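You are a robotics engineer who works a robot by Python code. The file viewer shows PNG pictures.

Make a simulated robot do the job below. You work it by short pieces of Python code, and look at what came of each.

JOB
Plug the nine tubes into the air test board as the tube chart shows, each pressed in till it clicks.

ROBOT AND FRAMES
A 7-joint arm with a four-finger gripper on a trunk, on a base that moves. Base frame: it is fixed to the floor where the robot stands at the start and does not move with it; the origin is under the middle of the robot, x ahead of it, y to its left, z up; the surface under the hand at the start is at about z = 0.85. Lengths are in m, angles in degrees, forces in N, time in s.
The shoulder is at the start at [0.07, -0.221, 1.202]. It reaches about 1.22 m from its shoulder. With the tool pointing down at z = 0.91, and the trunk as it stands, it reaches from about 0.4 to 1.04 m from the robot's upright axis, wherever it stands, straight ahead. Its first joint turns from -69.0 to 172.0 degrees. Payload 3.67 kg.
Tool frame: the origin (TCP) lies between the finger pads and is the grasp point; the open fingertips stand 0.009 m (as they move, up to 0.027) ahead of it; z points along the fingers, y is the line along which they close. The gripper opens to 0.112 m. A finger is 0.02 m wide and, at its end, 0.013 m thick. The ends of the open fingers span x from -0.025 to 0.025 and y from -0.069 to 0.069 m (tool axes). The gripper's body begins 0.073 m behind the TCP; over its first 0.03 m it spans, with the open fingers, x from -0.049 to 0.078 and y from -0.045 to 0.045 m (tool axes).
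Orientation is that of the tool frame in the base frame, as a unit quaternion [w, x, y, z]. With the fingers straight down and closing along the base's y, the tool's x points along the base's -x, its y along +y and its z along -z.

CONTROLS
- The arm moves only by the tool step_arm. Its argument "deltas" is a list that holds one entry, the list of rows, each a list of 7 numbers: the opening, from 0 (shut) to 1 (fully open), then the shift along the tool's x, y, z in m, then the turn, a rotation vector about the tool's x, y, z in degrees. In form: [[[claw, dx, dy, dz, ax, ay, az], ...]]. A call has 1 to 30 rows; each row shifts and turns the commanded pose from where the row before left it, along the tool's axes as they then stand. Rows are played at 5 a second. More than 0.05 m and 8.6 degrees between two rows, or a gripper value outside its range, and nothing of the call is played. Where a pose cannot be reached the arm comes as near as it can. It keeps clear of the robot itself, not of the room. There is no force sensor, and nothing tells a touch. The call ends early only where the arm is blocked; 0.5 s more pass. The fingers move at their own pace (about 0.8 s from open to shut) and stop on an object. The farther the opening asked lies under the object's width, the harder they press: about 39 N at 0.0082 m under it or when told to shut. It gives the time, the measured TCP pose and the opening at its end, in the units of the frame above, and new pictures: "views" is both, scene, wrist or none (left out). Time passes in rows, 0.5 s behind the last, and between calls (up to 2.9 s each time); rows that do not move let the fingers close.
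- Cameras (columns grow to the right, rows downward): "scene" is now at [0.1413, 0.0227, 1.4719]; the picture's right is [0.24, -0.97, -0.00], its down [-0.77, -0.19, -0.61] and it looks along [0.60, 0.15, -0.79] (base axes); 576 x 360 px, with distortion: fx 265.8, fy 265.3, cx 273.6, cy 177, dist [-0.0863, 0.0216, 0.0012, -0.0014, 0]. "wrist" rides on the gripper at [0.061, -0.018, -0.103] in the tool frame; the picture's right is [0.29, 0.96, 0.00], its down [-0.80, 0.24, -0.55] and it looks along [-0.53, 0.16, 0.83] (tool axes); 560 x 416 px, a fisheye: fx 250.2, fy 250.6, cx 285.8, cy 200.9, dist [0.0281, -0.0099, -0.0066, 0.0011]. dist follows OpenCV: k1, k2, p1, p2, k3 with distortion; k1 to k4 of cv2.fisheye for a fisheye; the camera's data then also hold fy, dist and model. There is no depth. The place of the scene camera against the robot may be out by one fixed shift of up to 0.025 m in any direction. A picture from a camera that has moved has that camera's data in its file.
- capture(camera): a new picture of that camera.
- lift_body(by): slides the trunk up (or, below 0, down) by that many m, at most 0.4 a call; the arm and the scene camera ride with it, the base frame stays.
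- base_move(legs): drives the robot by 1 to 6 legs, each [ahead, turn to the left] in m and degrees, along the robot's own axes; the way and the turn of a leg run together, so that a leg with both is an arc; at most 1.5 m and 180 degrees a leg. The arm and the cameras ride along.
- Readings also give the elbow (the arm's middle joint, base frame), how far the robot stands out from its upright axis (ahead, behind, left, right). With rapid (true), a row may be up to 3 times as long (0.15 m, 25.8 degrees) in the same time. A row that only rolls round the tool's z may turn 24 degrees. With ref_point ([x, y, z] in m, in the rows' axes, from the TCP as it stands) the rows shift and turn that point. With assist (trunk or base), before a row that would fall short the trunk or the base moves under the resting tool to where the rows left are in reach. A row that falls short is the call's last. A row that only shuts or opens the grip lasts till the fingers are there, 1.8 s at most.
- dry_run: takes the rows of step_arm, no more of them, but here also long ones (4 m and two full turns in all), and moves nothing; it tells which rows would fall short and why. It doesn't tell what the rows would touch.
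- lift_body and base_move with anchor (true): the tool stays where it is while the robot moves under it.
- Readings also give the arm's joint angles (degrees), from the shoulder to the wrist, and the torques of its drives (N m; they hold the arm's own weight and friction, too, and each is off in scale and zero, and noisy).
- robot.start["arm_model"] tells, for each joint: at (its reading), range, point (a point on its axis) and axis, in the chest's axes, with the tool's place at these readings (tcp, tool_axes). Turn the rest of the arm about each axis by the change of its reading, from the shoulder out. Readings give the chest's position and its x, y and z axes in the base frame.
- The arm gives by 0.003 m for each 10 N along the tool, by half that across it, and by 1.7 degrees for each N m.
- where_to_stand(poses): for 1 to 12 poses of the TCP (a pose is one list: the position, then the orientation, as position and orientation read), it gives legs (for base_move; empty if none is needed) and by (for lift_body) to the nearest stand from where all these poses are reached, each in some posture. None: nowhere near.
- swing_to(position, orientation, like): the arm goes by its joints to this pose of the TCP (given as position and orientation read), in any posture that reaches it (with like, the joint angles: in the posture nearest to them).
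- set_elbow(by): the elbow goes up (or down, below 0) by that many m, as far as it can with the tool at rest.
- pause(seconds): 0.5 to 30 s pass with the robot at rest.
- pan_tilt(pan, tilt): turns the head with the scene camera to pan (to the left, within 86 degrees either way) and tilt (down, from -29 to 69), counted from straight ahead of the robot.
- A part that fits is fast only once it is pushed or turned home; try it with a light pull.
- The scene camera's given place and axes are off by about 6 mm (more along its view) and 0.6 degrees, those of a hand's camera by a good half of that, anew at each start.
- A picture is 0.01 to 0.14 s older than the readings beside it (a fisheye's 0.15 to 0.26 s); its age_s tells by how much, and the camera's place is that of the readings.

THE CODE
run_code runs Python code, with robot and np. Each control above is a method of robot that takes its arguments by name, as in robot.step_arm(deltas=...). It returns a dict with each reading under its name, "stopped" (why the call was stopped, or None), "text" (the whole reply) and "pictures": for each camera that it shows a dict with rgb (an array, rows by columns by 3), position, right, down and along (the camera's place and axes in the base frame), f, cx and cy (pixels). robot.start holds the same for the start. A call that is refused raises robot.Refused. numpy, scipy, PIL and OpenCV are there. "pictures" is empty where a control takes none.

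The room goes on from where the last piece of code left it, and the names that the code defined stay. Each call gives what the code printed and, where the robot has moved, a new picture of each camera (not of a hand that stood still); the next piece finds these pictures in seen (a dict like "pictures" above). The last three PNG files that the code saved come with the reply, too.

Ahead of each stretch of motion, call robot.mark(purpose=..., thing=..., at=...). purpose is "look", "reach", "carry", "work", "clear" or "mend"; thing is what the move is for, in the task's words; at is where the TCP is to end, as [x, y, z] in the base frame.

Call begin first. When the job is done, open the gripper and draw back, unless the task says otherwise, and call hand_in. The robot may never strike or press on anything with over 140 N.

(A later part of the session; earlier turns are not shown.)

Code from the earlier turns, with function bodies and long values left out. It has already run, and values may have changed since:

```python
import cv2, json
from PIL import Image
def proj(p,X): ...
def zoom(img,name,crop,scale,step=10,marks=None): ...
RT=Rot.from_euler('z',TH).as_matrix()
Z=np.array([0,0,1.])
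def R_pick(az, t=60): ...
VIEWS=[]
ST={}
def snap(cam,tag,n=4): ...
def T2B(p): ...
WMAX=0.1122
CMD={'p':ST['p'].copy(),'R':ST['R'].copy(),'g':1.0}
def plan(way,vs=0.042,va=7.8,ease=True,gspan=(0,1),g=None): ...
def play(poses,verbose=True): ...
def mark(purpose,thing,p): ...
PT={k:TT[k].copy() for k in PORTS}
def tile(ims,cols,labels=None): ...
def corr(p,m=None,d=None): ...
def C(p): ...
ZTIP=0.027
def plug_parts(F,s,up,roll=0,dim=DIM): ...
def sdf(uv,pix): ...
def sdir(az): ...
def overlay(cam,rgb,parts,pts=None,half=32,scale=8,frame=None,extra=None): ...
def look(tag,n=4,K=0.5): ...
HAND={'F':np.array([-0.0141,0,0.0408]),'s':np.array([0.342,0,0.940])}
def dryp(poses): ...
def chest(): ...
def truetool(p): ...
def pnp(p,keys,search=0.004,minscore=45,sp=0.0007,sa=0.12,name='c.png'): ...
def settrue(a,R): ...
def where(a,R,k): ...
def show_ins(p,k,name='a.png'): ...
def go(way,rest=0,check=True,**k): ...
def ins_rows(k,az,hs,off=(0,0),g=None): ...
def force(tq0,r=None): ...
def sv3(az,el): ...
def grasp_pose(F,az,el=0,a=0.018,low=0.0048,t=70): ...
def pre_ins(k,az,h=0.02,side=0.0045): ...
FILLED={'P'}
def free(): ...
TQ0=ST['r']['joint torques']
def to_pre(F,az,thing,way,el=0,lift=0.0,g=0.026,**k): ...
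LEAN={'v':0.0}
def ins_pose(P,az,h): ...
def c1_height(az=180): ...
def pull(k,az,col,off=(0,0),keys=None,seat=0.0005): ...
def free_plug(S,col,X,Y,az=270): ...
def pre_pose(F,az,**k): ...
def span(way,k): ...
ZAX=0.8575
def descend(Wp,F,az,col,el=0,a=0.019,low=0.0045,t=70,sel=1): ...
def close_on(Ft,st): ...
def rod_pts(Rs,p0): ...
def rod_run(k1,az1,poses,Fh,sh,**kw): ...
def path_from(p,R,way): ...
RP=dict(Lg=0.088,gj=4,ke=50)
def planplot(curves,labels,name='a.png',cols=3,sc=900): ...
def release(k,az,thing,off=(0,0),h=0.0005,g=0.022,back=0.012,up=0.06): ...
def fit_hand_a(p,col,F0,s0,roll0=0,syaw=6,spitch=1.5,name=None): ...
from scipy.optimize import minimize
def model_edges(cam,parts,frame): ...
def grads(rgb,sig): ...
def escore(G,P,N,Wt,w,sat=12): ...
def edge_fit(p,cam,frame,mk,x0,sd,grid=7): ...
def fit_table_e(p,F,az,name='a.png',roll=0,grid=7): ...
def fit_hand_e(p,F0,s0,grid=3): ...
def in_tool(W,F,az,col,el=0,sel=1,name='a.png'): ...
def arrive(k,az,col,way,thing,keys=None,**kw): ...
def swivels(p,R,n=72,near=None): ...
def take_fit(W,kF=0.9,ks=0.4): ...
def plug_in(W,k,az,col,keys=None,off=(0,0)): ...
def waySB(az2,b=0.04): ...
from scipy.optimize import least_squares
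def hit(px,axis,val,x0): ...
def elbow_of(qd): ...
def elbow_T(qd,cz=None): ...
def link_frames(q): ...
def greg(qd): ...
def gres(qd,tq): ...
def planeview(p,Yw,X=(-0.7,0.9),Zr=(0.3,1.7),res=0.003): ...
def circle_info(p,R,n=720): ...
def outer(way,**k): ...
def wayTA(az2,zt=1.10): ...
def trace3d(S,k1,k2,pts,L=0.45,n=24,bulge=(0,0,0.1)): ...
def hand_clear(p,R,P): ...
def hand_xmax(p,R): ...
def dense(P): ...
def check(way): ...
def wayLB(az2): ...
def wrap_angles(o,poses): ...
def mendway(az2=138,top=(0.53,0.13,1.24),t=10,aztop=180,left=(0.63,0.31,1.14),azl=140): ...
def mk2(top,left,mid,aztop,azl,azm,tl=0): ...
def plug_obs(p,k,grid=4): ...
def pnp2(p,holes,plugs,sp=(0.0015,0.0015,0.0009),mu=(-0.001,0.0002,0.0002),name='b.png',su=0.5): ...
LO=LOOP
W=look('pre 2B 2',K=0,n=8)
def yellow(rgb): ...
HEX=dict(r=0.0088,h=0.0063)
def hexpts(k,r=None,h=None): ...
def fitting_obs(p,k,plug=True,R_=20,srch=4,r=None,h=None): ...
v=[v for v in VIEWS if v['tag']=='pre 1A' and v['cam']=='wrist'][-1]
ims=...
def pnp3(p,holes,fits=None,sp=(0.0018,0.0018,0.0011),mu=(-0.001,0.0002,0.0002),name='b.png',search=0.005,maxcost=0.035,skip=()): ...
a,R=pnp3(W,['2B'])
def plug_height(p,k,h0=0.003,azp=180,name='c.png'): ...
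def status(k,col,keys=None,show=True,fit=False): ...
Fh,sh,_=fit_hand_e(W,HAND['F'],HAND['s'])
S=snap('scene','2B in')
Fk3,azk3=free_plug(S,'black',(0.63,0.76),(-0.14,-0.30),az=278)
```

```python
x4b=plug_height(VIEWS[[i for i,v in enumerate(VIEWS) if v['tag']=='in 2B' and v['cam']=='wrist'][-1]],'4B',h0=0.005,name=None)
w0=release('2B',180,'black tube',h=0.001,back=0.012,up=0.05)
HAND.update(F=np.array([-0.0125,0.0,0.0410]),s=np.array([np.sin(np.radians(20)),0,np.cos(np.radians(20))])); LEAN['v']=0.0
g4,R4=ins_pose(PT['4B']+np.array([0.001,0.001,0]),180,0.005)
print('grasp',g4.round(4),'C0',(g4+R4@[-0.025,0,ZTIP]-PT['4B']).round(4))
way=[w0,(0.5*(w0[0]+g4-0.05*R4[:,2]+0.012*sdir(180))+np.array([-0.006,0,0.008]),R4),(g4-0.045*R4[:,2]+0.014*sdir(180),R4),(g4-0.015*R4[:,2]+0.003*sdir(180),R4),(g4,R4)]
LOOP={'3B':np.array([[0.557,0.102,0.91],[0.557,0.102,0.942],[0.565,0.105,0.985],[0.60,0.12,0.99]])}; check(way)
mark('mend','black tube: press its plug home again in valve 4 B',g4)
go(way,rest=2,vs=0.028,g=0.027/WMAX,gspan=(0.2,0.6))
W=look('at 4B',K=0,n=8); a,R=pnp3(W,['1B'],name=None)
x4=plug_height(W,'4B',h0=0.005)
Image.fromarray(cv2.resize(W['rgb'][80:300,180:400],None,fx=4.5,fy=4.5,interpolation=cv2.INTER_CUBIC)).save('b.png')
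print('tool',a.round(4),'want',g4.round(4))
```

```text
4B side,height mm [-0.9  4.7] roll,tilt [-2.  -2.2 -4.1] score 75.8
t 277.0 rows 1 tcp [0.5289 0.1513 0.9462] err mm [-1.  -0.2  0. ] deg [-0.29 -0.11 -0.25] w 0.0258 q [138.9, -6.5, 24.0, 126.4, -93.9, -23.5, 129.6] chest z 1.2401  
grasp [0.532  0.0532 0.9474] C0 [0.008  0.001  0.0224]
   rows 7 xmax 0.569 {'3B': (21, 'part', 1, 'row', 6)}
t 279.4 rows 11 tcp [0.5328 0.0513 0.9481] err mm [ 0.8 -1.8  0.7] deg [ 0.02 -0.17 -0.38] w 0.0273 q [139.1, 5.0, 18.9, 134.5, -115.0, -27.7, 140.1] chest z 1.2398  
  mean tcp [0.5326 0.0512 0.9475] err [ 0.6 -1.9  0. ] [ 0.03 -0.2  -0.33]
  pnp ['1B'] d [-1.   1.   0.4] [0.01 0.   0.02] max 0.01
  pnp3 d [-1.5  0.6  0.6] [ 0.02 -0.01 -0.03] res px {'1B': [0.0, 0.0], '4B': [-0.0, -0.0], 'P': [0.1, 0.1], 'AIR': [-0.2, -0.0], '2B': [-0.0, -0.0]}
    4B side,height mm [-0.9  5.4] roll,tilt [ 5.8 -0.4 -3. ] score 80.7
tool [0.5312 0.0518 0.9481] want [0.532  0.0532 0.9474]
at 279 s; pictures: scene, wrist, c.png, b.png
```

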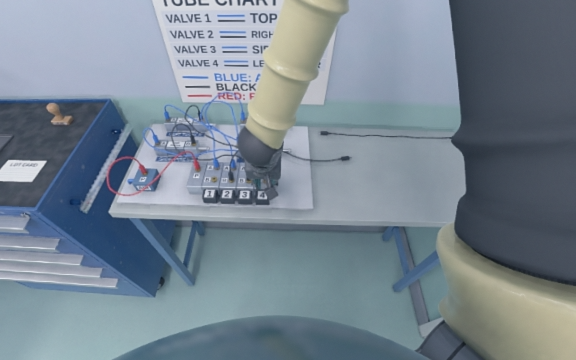

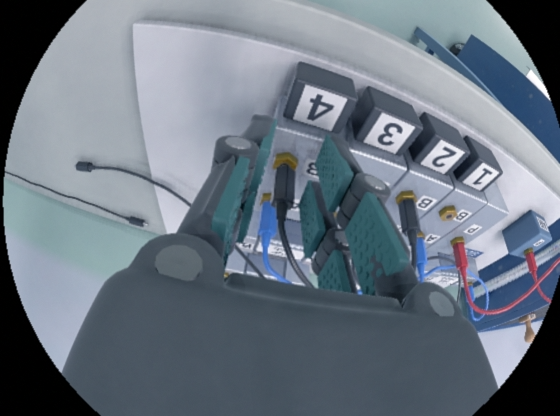

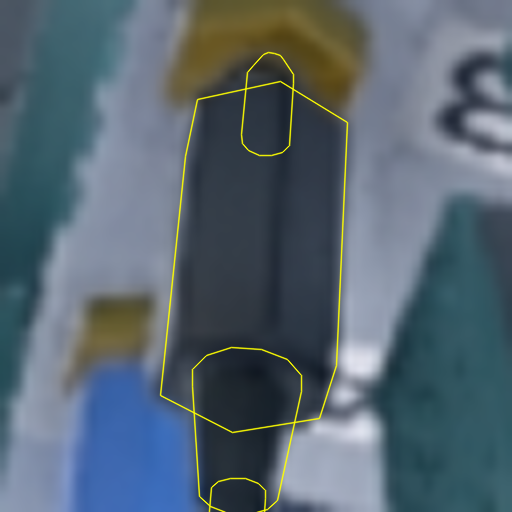

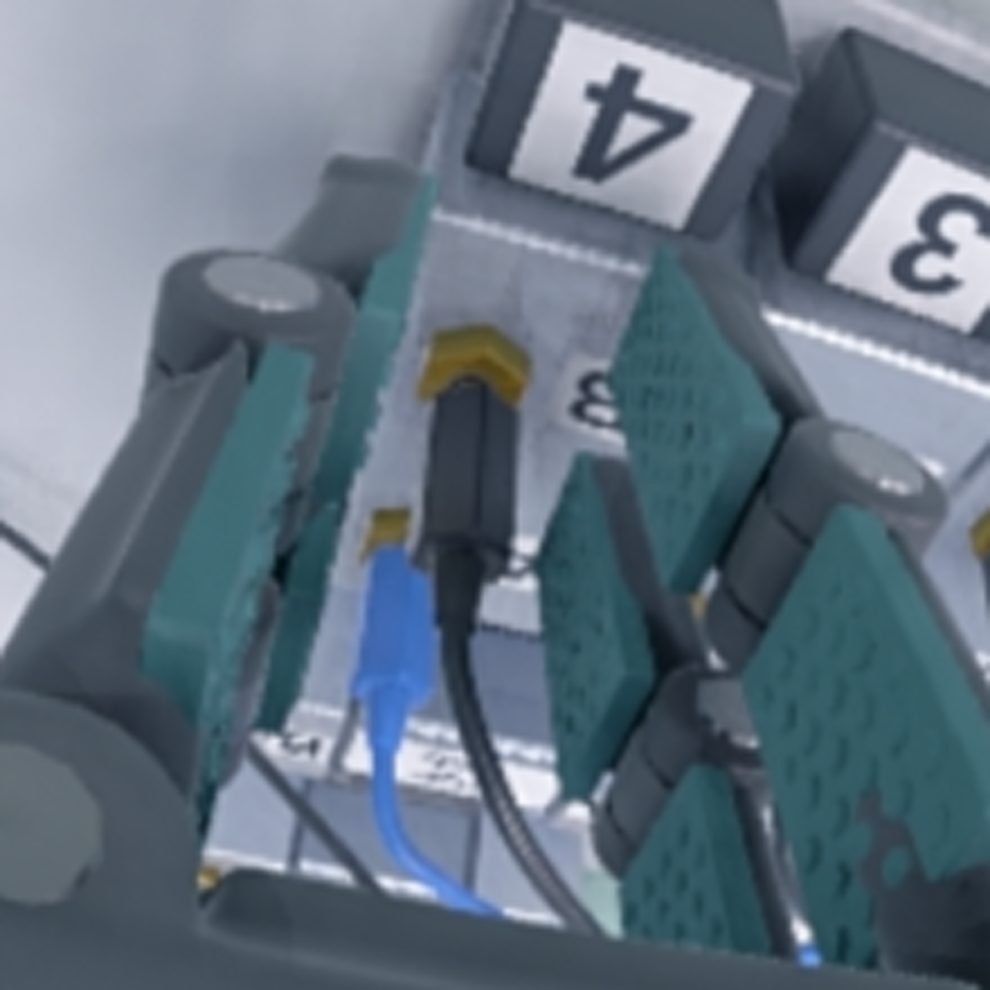

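```python
settrue(a,R)
Ft=R.T@(PT['4B']+0.005*Z-a); st=R.T@(-Z); print(Ft.round(4),st.round(3))
close_on(Ft,st)
W=look('4B gripped',K=0,n=6); a,R=pnp3(W,['1B'],name=None,skip=('4B',)); where(a,R,'4B')
Fh,sh,im3=fit_hand_e(W,HAND['F'],HAND['s'])
show_ins(W,'4B'); im=np.array(Image.open('a.png')); im3=cv2.copyMakeBorder(im3,64,64,0,0,0); Image.fromarray(np.concatenate([im[:,100:604],im[:,804:1308],im3],1)).save('c.png')
assert np.linalg.norm(Fh-HAND['F'])<0.002
settrue(a,R); TQ0=ST['r']['joint torques']; LEAN['v']=0.6
play(ins_rows('4B',180,[0.003,0.0,-0.003,-0.006,-0.008,-0.008,-0.008]))
d=status('4B','black')
if d[2]<3: d=pull('4B',180,'black',seat=max(d[2],0.3)*1e-3)
```

```text
[-0.012   0.0005  0.0416] [ 0.346 -0.001  0.938]
t 280.2 rows 1 tcp [0.533  0.0513 0.9479] err mm [ 1.8 -0.5 -0.2] deg [-0.03  0.04 -0.02] w 0.0154 q [139.1, 5.0, 18.9, 134.5, -115.0, -27.7, 140.1] chest z 1.2398  
  mean tcp [0.5329 0.0512 0.9473] err [ 1.7 -0.6 -0.8] [-0.01  0.01  0.03]
  pnp ['1B'] d [-0.8  0.8  0.3] [0.01 0.   0.01] max 0.01
  pnp3 d [-0.9  0.8  0.4] [-0.   -0.01 -0.02] res px {'1B': [0.0, 0.0], 'P': [0.0, 0.2], 'AIR': [-0.2, -0.1], '2B': [-0.0, -0.1]}
  pin off 4B: [ 0.8 -0.4] mm, face height 4.5 mm, lean [-0.  0.] deg
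  in hand(e) F [-0.0124 -0.0002  0.0414] pitch,yaw,roll [20.5  0.1  2.1] tip [-0.0093 -0.0002  0.0498] score 63.7
t 281.7 rows 7 tcp [0.5318 0.0518 0.9435] err mm [ 0.2 -0.5  8.1] deg [-0.17 -1.48  0.09] w 0.0154 q [138.2, 5.0, 19.1, 134.5, -117.0, -28.8, 141.7] chest z 1.24  
  mean tcp [0.5326 0.0513 0.9431] err [ 1.  -1.   7.7] [-0.15 -1.4   0.01]
  pnp ['1B'] d [-1.3  1.   0.1] [0.01 0.01 0.02] max 0.01
  pnp3 d [-1.   1.9 -0.2] [-0.03  0.01 -0.07] res px {'1B': [0.0, 0.0], 'P': [-0.0, 0.1], 'AIR': [-0.4, -0.1], '2B': [0.1, -0.1]}
  >> face off 4B: [0.9 0.6 0.1] mm  force 20.6
t 282.8 rows 5 tcp [0.5326 0.0528 0.9443] err mm [ 1.   0.6 -2.9] deg [-0.05  0.51  0.17] w 0.0154 q [139.2, 4.3, 18.1, 134.0, -113.6, -25.5, 138.3] chest z 1.2401  
  mean tcp [0.5329 0.0529 0.9436] err [ 1.4  0.6 -3.6] [-0.05  0.6   0.16]
  pnp ['1B'] d [-0.3  0.5  0.5] [ 0.01 -0.    0.01] max 0.0
  pnp3 d [-0.7 -0.   0.7] [ 0.04 -0.01 -0.01] res px {'1B': [0.0, 0.0], 'P': [0.1, -0.1], 'AIR': [-0.0, 0.1], '2B': [-0.1, -0.1]}
  >> face off 4B: [0.3 0.7 0.7] mm  force -9.9
at 283 s; pictures: scene, wrist, c.png, a.png
```

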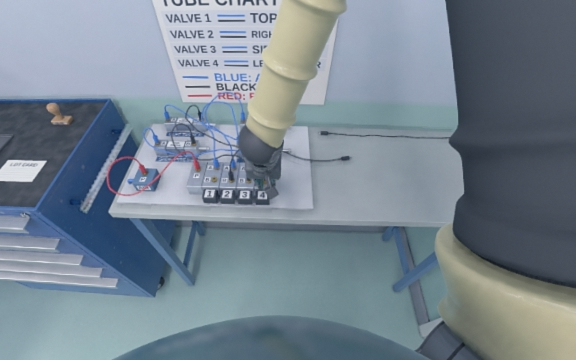

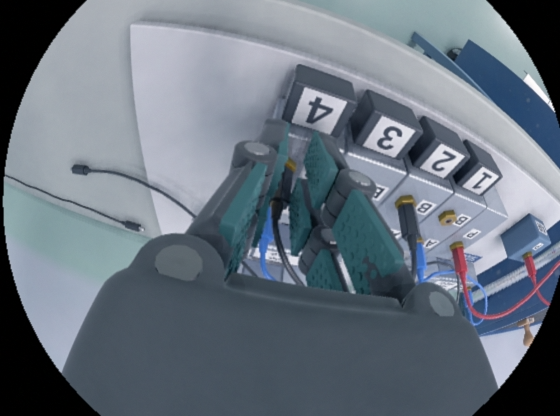

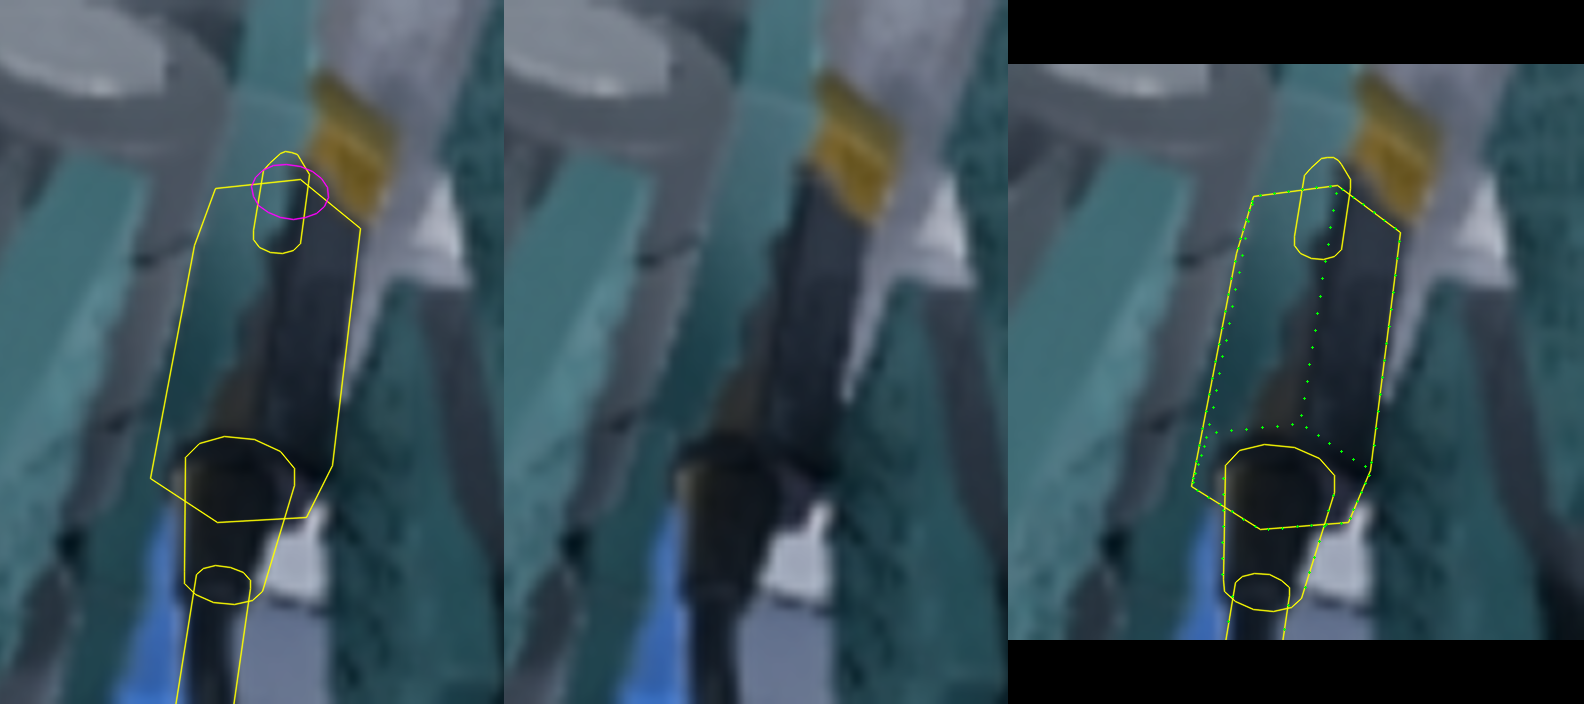

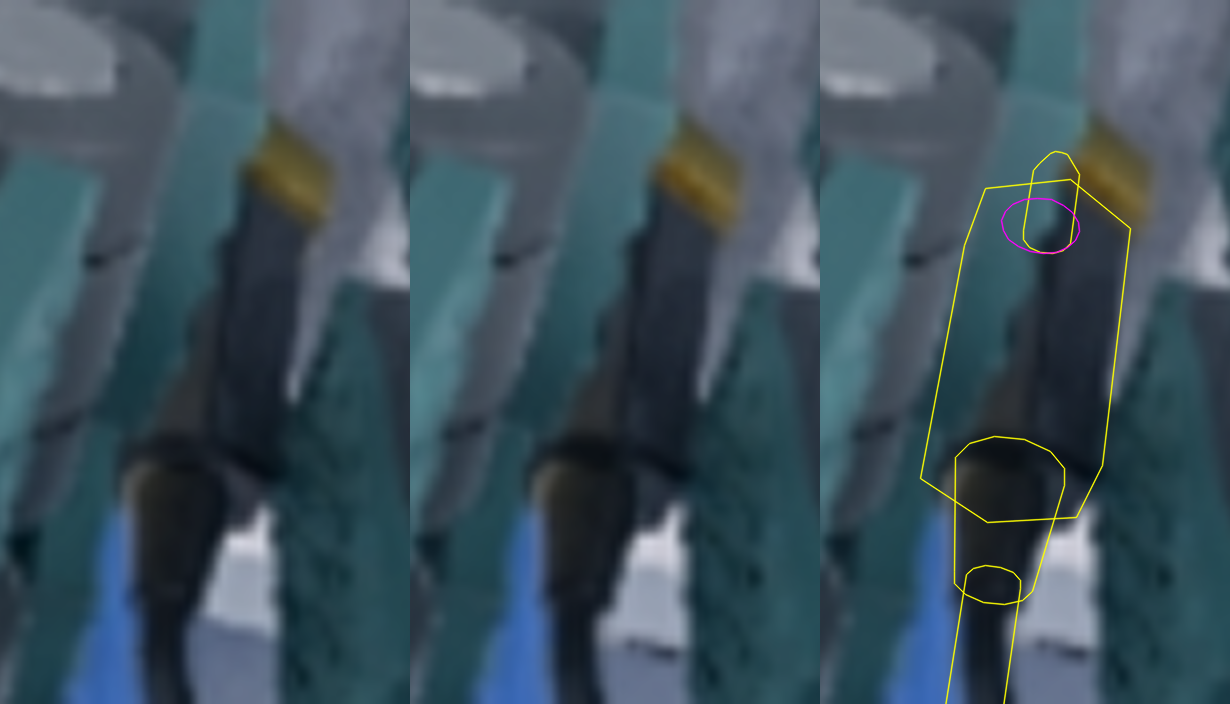

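```python
F=Fk3+np.array([0.002,-0.002,0]); az=282
w0=release('4B',180,'black tube',h=0.0007,back=0.012,up=0.06)
way=[w0,(np.array([0.53,0.025,1.045]),R_pick(192,-9)),(np.array([0.60,-0.05,1.06]),R_pick(240,22)),(np.array([0.67,-0.125,0.985]),R_pick(az-9,51))]
c,Rc=chest(); full=way+[pre_pose(F,az,t=62)]; o=outer(full); print(o[:,0].min(),len(o)); assert o[:,0].min()>-0.665
LOOP={'4B':np.array([[0.557,0.052,0.946],[0.565,0.06,0.985],[0.60,0.10,0.99],[0.66,0.18,0.97]]),'4A':LO['4A']}
check(full[1:]+[grasp_pose(F,az,t=62)])
W,S=to_pre(F,az,'black tube',way,t=62,a=0.019,low=0.0049)
F,az,im=fit_table_e(W,F,az)
zoom(S['rgb'],'sc.png',(100,70,460,250),4,20)
```

```text
t 283.8 rows 1 tcp [0.5326 0.0527 0.9451] err mm [1.  0.4 1. ] deg [-0.14  0.06  0.04] w 0.0218 q [139.0, 4.6, 18.5, 134.2, -114.4, -26.3, 139.1] chest z 1.2403  
-0.4690724299998568 20
   rows 20 xmax 0.728 {'4B': (0, 'part', 0, 'row', 0), '4A': (29, 'part', 6, 'row', 19)}
t 288.9 rows 22 tcp [ 0.6886 -0.1591  0.9173] err mm [-0.4 -1.1 -0.1] deg [-0.22 -0.15  0.16] w 0.026 q [119.2, 11.9, 14.1, 107.7, -86.2, -80.9, -12.0] chest z 1.2402  
  mean tcp [ 0.6899 -0.1594  0.9167] err [ 0.8 -1.4 -0.7] [-0.28 -0.15  0.15]
  plug(e) [ 0.7036 -0.2149] az,roll [283.6  -2.8] score 72.8
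at 289 s; pictures: scene, wrist, a.png, sc.png
```

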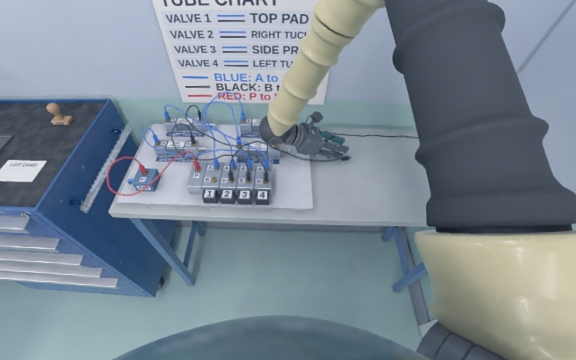

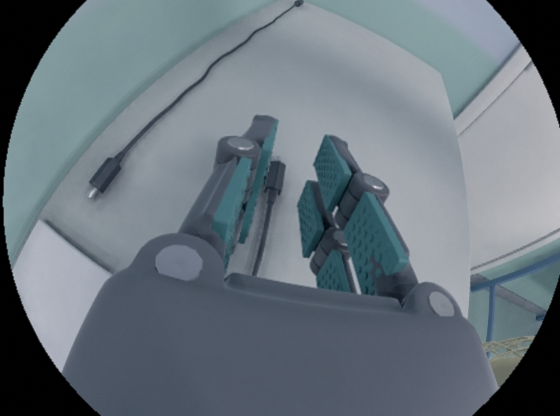

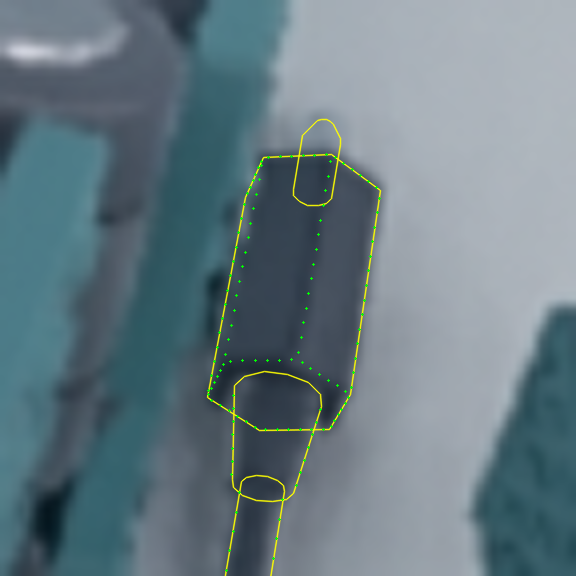

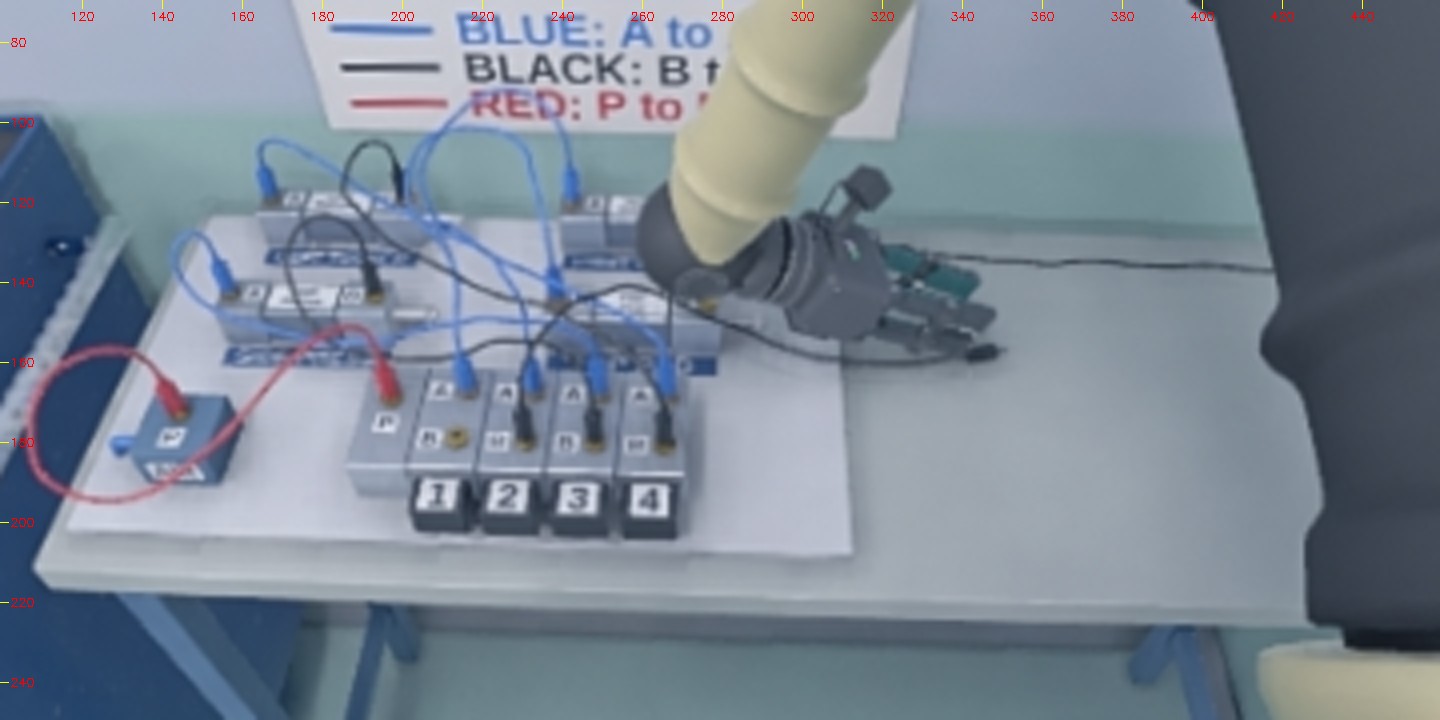

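```python
Wg,Ft,st=descend(W,F,az,'black',a=0.019,low=0.005,t=62)
```

```text
t 290.8 rows 6 tcp [ 0.6956 -0.1844  0.887 ] err mm [-0.8  0.3 -0.3] deg [-0.09 -0.01 -0.09] w 0.022 q [116.9, 13.1, 12.1, 107.0, -89.8, -78.5, -11.2] chest z 1.2401  
  mean tcp [ 0.6967 -0.184   0.8867] err [ 0.4  0.7 -0.6] [-0.04 -0.   -0.16]
  plug(e) [ 0.7021 -0.2152] az,roll [282.2   4.6] score 78.7
  F in tool [-0.0112  0.0018  0.0418] s [0.469 0.021 0.883] C0 z 0.8522
at 291 s; pictures: scene, wrist, g.png
```

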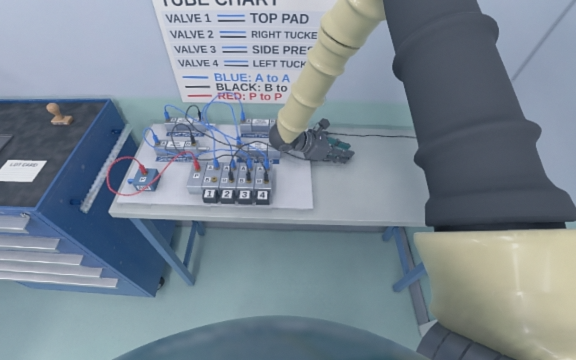

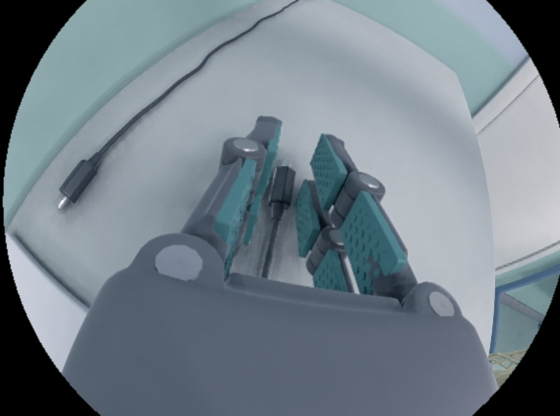

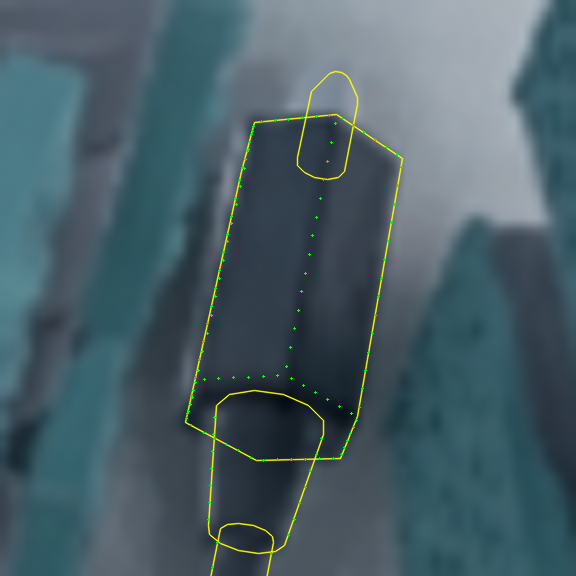

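```python
close_on(Ft,st); p0=CMD['p']@RT; LEAN['v']=1.3; print(c1_height())
def wayRB(az2,dy=0.0):
    return [(p0+np.array([0.0,0.008,0.04]),R_pick(az-2,53)),(np.array([0.725,-0.12,1.02]),R_pick(0.7*az+0.3*az2,22)),
            (PT['RB']+np.array([-0.03,-0.025+dy,0.165])+0.02*sdir(az2),R_pick(az2+5,-17)),(PT['RB']+np.array([-0.002,dy*0.25,0.11])+0.034*sdir(az2),R_pick(az2,-27))]
LOOP={'2A':LO['2Alow']}; cur=[];lab=[]; c,Rc=chest()
for az2,dy in [(200,0),(225,0),(250,0),(200,0.04),(225,0.04),(250,0.04)]:
    way=wayRB(az2,dy); full=way+[pre_ins('RB',az2,side=0.0068),ins_pose(PT['RB'],az2,0)]
    poses=path_from(p0,RT.T@CMD['R'],way+[ins_pose(PT['RB'],az2,0)])
    o=rod_run('2B',180,poses,HAND['F'],HAND['s'],**RP); n=len(o); o2=rod_run('2B',180,poses,HAND['F'],HAND['s'],Lg=0.11,gj=6,ke=50)
    print(az2,dy,dryp(plan(full))[:200],'span',span(full,'2B').max(),'wrap',wrap_angles(o,poses)[-1],'elbow',outer(full)[:,0].min().round(3)); check(full)
    cur.append([(o[-1],(0,0,0)),(o2[-1],(200,0,0)),(o[int(n*0.5)],(150,150,220)),(o[int(n*0.75)],(0,160,0))]); lab.append('az2 %d dy %.2f'%(az2,dy))
planplot(cur,lab,cols=3,sc=850)
```

```text
t 291.6 rows 1 tcp [ 0.6952 -0.1831  0.8874] err mm [-1.1  1.6  0.1] deg [ 0.03  0.01 -0.21] w 0.0152 q [116.9, 13.1, 12.1, 107.1, -89.7, -78.5, -11.2] chest z 1.2401  
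[-38.8754247    0.1         -3.02126082]
200 0 every row is in reach span 0.363 wrap 61.0 elbow -0.473
   rows 20 xmax 0.834 {'2A': (99, 'part', 0, 'row', 19)}
225 0 every row is in reach span 0.363 wrap 38.0 elbow -0.492
   rows 17 xmax 0.843 {'2A': (103, 'part', 0, 'row', 16)}
250 0 every row is in reach span 0.363 wrap 17.0 elbow -0.491
   rows 16 xmax 0.861 {'2A': (110, 'part', 0, 'row', 15)}
200 0.04 every row is in reach span 0.363 wrap 61.0 elbow -0.466
   rows 20 xmax 0.834 {'2A': (99, 'part', 0, 'row', 19)}
225 0.04 every row is in reach span 0.363 wrap 38.0 elbow -0.488
   rows 17 xmax 0.843 {'2A': (103, 'part', 0, 'row', 16)}
250 0.04 every row is in reach span 0.363 wrap 17.0 elbow -0.488
   rows 16 xmax 0.861 {'2A': (110, 'part', 0, 'row', 15)}
at 292 s; pictures: scene, wrist, a.png
```

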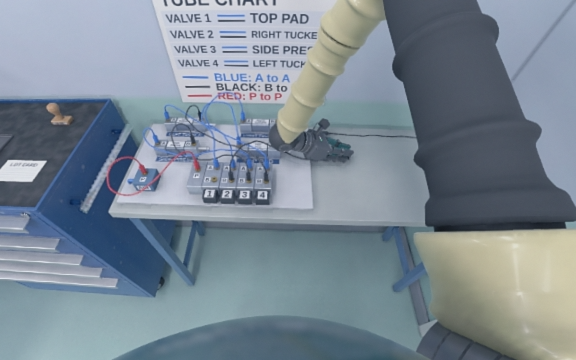

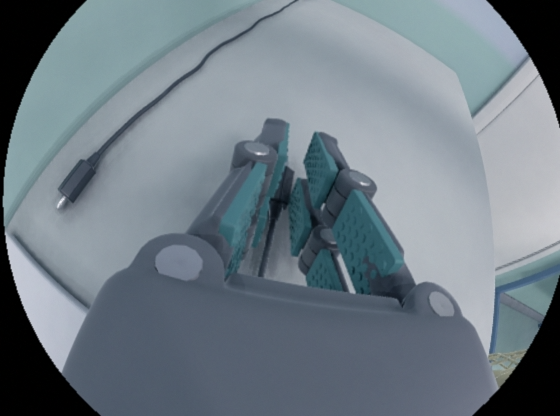

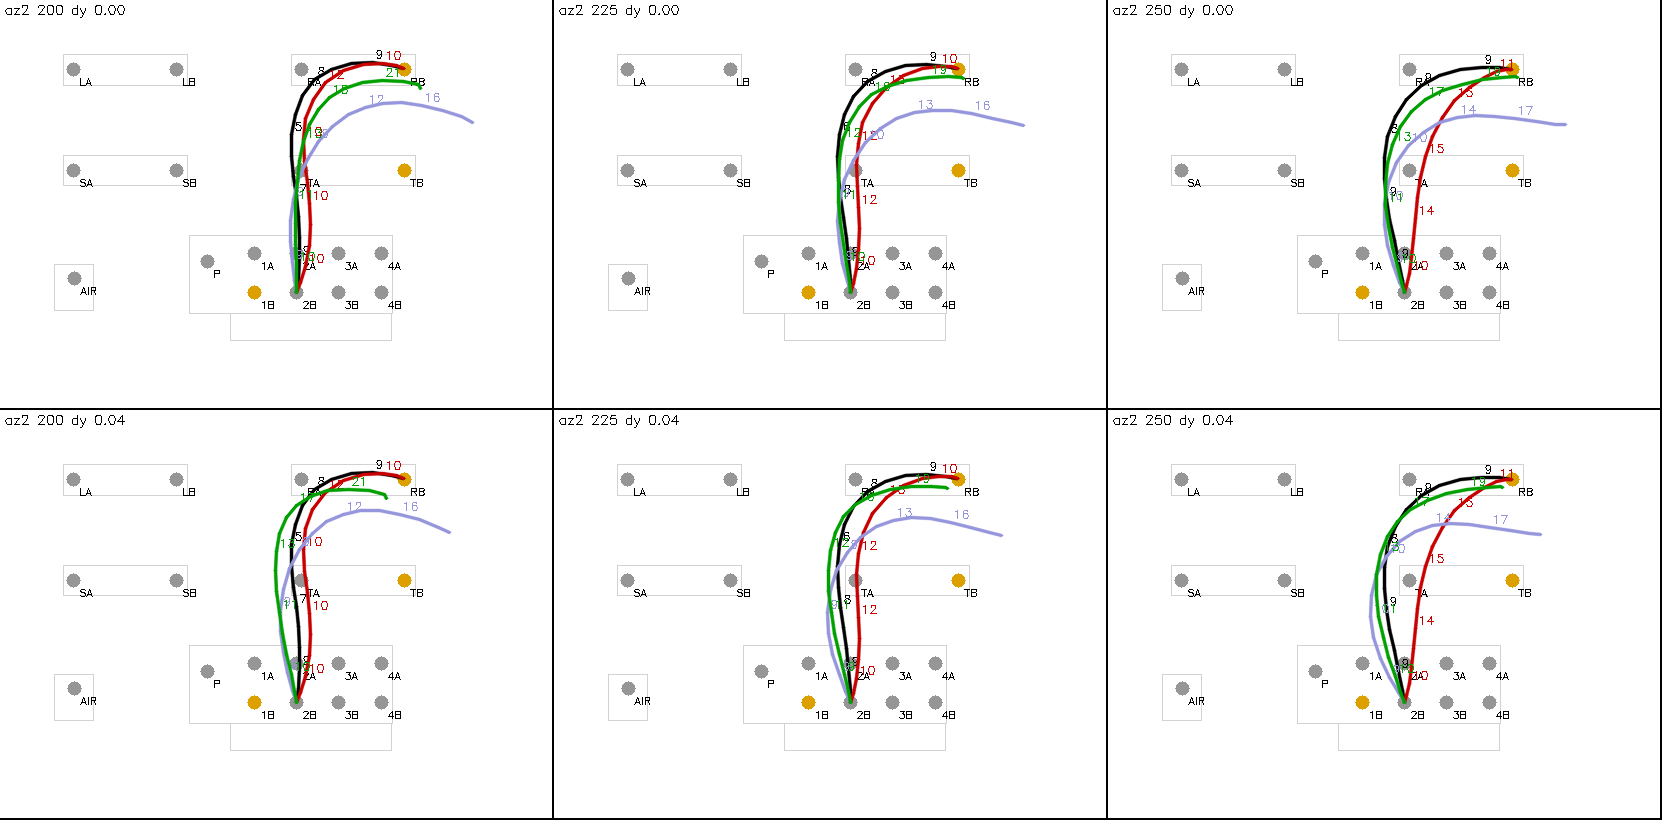

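```python
az2=220; way=wayRB(az2,0.0)
W,S=arrive('RB',az2,'black',way,'black tube',keys=['RB','TB'],side=0.0068)
a,R=pnp3(W,['RB','TB'],name='c.png'); where(a,R,'RB')
```

```text
t 295.7 rows 19 tcp [0.7996 0.0018 0.962 ] err mm [-1.6  0.1  1.3] deg [ 0.13  0.18 -0.15] w 0.0152 q [129.0, 32.7, 21.2, 105.3, -81.6, -19.5, 36.0] chest z 1.2404  
  mean tcp [0.8007 0.0025 0.9618] err [-0.4  0.8  1.1] [ 0.12  0.22 -0.21]
  pnp ['RB', 'TB'] d [-3.   0.6  0.8] [ 0.01  0.04 -0.01] max 0.01
  pin off RB: [ 0.7 -3.9] mm, face height 21.8 mm, lean [-1.3 -0.7] deg
  in hand(e) F [-0.0121 -0.0003  0.0413] pitch,yaw,roll [28.3  0.2 -0.6] tip [-0.0079 -0.0003  0.0493] score 67.8
  pnp ['RB', 'TB'] d [-3.   0.6  0.8] [ 0.01  0.04 -0.01] max 0.01
  pnp3 d [-2.8  0.2  0.7] [0.13 0.06 0.02] res px {'RB': [0.0, -0.0], 'TB': [-0.0, 0.0], 'SB': [0.2, 0.4]}
  pin off RB: [ 0.8 -3.9] mm, face height 21.8 mm, lean [-1.3 -0.6] deg
at 296 s; pictures: scene, wrist, a.png, sc.png, c.png
```

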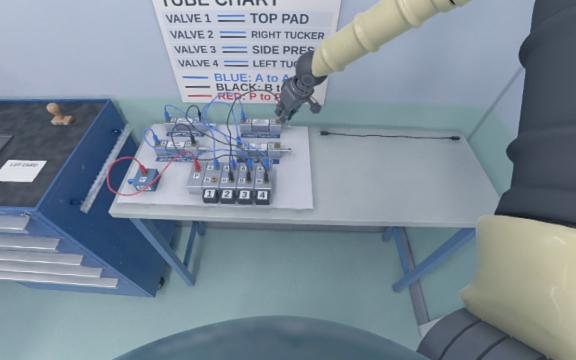

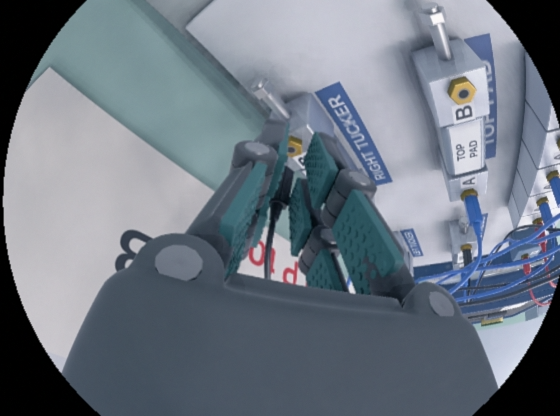

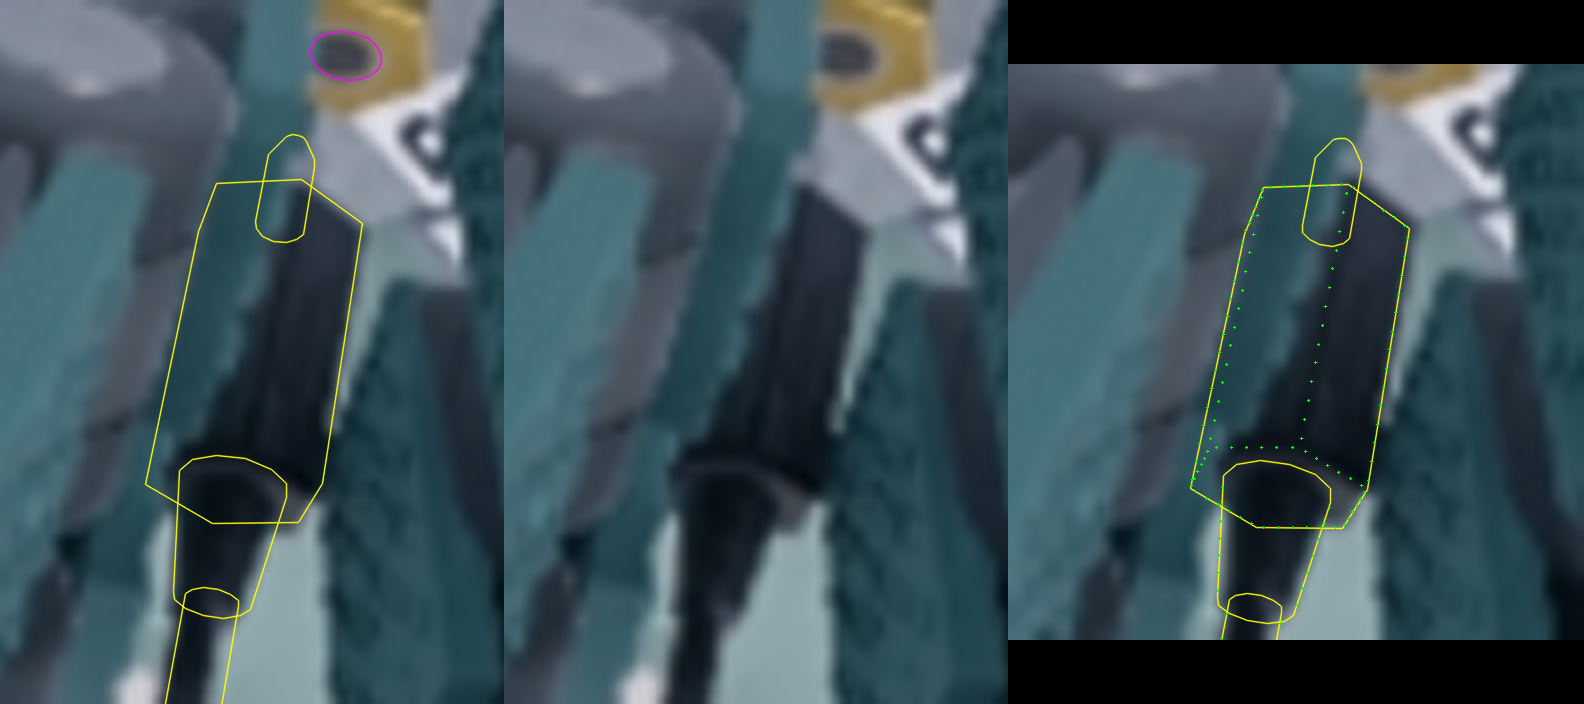

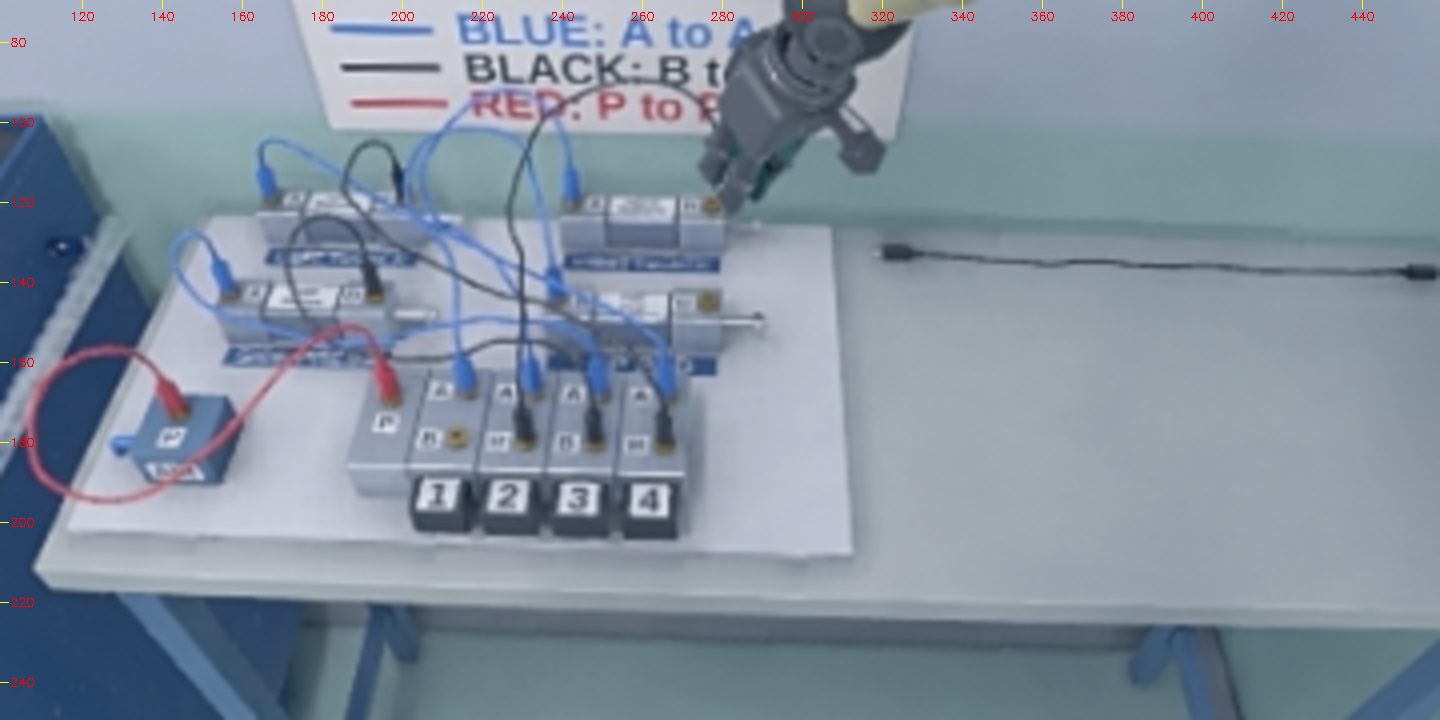

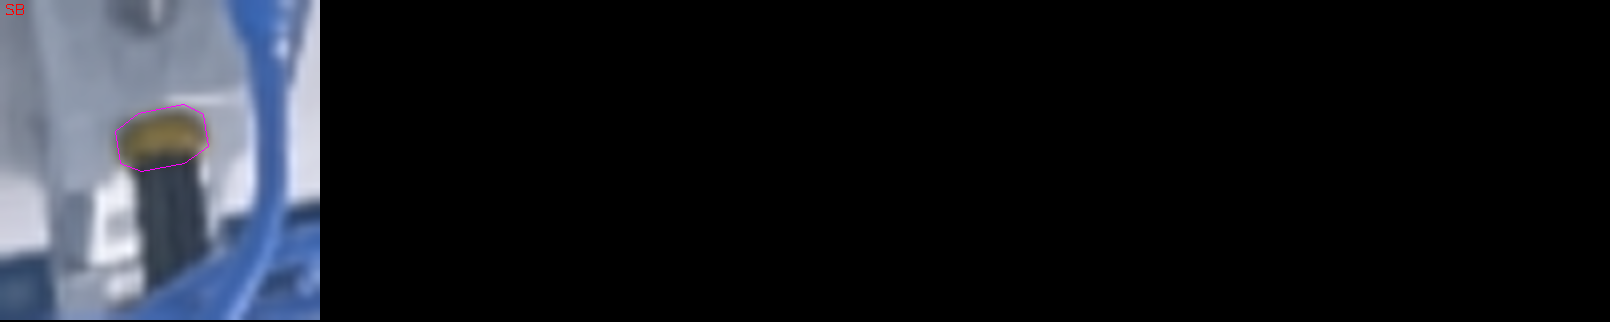

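```python
take_fit(W)
d=plug_in(W,'RB',az2,'black',keys=['TB'])
S=snap('scene','RB in'); zoom(S['rgb'],'sc.png',(100,70,460,250),4,20)
Wl=[v for v in VIEWS if v['cam']=='wrist'][-1]
x=fit_table_e(VIEWS[[i for i,v in enumerate(VIEWS) if v['tag']=='pre black tube' and v['cam']=='wrist'][-1]],np.array([0.816,-0.129,ZAX]),90,name='c.png'); print(x[:2])
```

```text
t 298.1 rows 11 tcp [0.7986 0.0046 0.9402] err mm [ 2.4 -2.1  8.3] deg [ 0.34 -0.88  0.07] w 0.0152 q [128.1, 29.2, 17.7, 105.4, -88.5, -14.3, 44.3] chest z 1.2408  
  mean tcp [0.7994 0.0048 0.9402] err [ 3.3 -1.8  8.3] [ 0.35 -0.95  0.01]
  pnp ['TB'] d [-3.2  0.5  0.7] [0.   0.01 0.01] max 0.01
  pnp3 d [-2.9 -0.2  1.2] [0.09 0.02 0.04] res px {'TB': [0.0, -0.0], 'SB': [0.1, 0.2]}
  >> face off RB: [ 0.8 -1.5  2.1] mm  force 17.5
t 299.1 rows 5 tcp [0.7993 0.007  0.941 ] err mm [ 3.1  0.4 -4.5] deg [-0.45  0.24 -0.11] w 0.0152 q [127.8, 30.6, 19.6, 105.1, -84.5, -17.2, 39.6] chest z 1.2404  
  mean tcp [0.7998 0.0065 0.9403] err [ 3.6 -0.2 -5.2] [-0.41  0.26 -0.03]
  pnp ['TB'] d [-3.2  0.3  0.6] [0.   0.02 0.01] max 0.01
  pnp3 d [-2.8 -0.7  1.2] [0.12 0.02 0.08] res px {'TB': [-0.0, -0.0], 'SB': [0.3, 0.3]}
  >> face off RB: [ 0.6 -0.7  1.6] mm  force -6.6
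  plug(e) [ 0.8201 -0.13  ] az,roll [89.5  1.2] score 83.6
(array([ 0.8201206 , -0.12999023,  0.8575    ]), np.float64(89.49258085070953))
at 299 s; pictures: scene, wrist, b.png, sc.png, c.png
```

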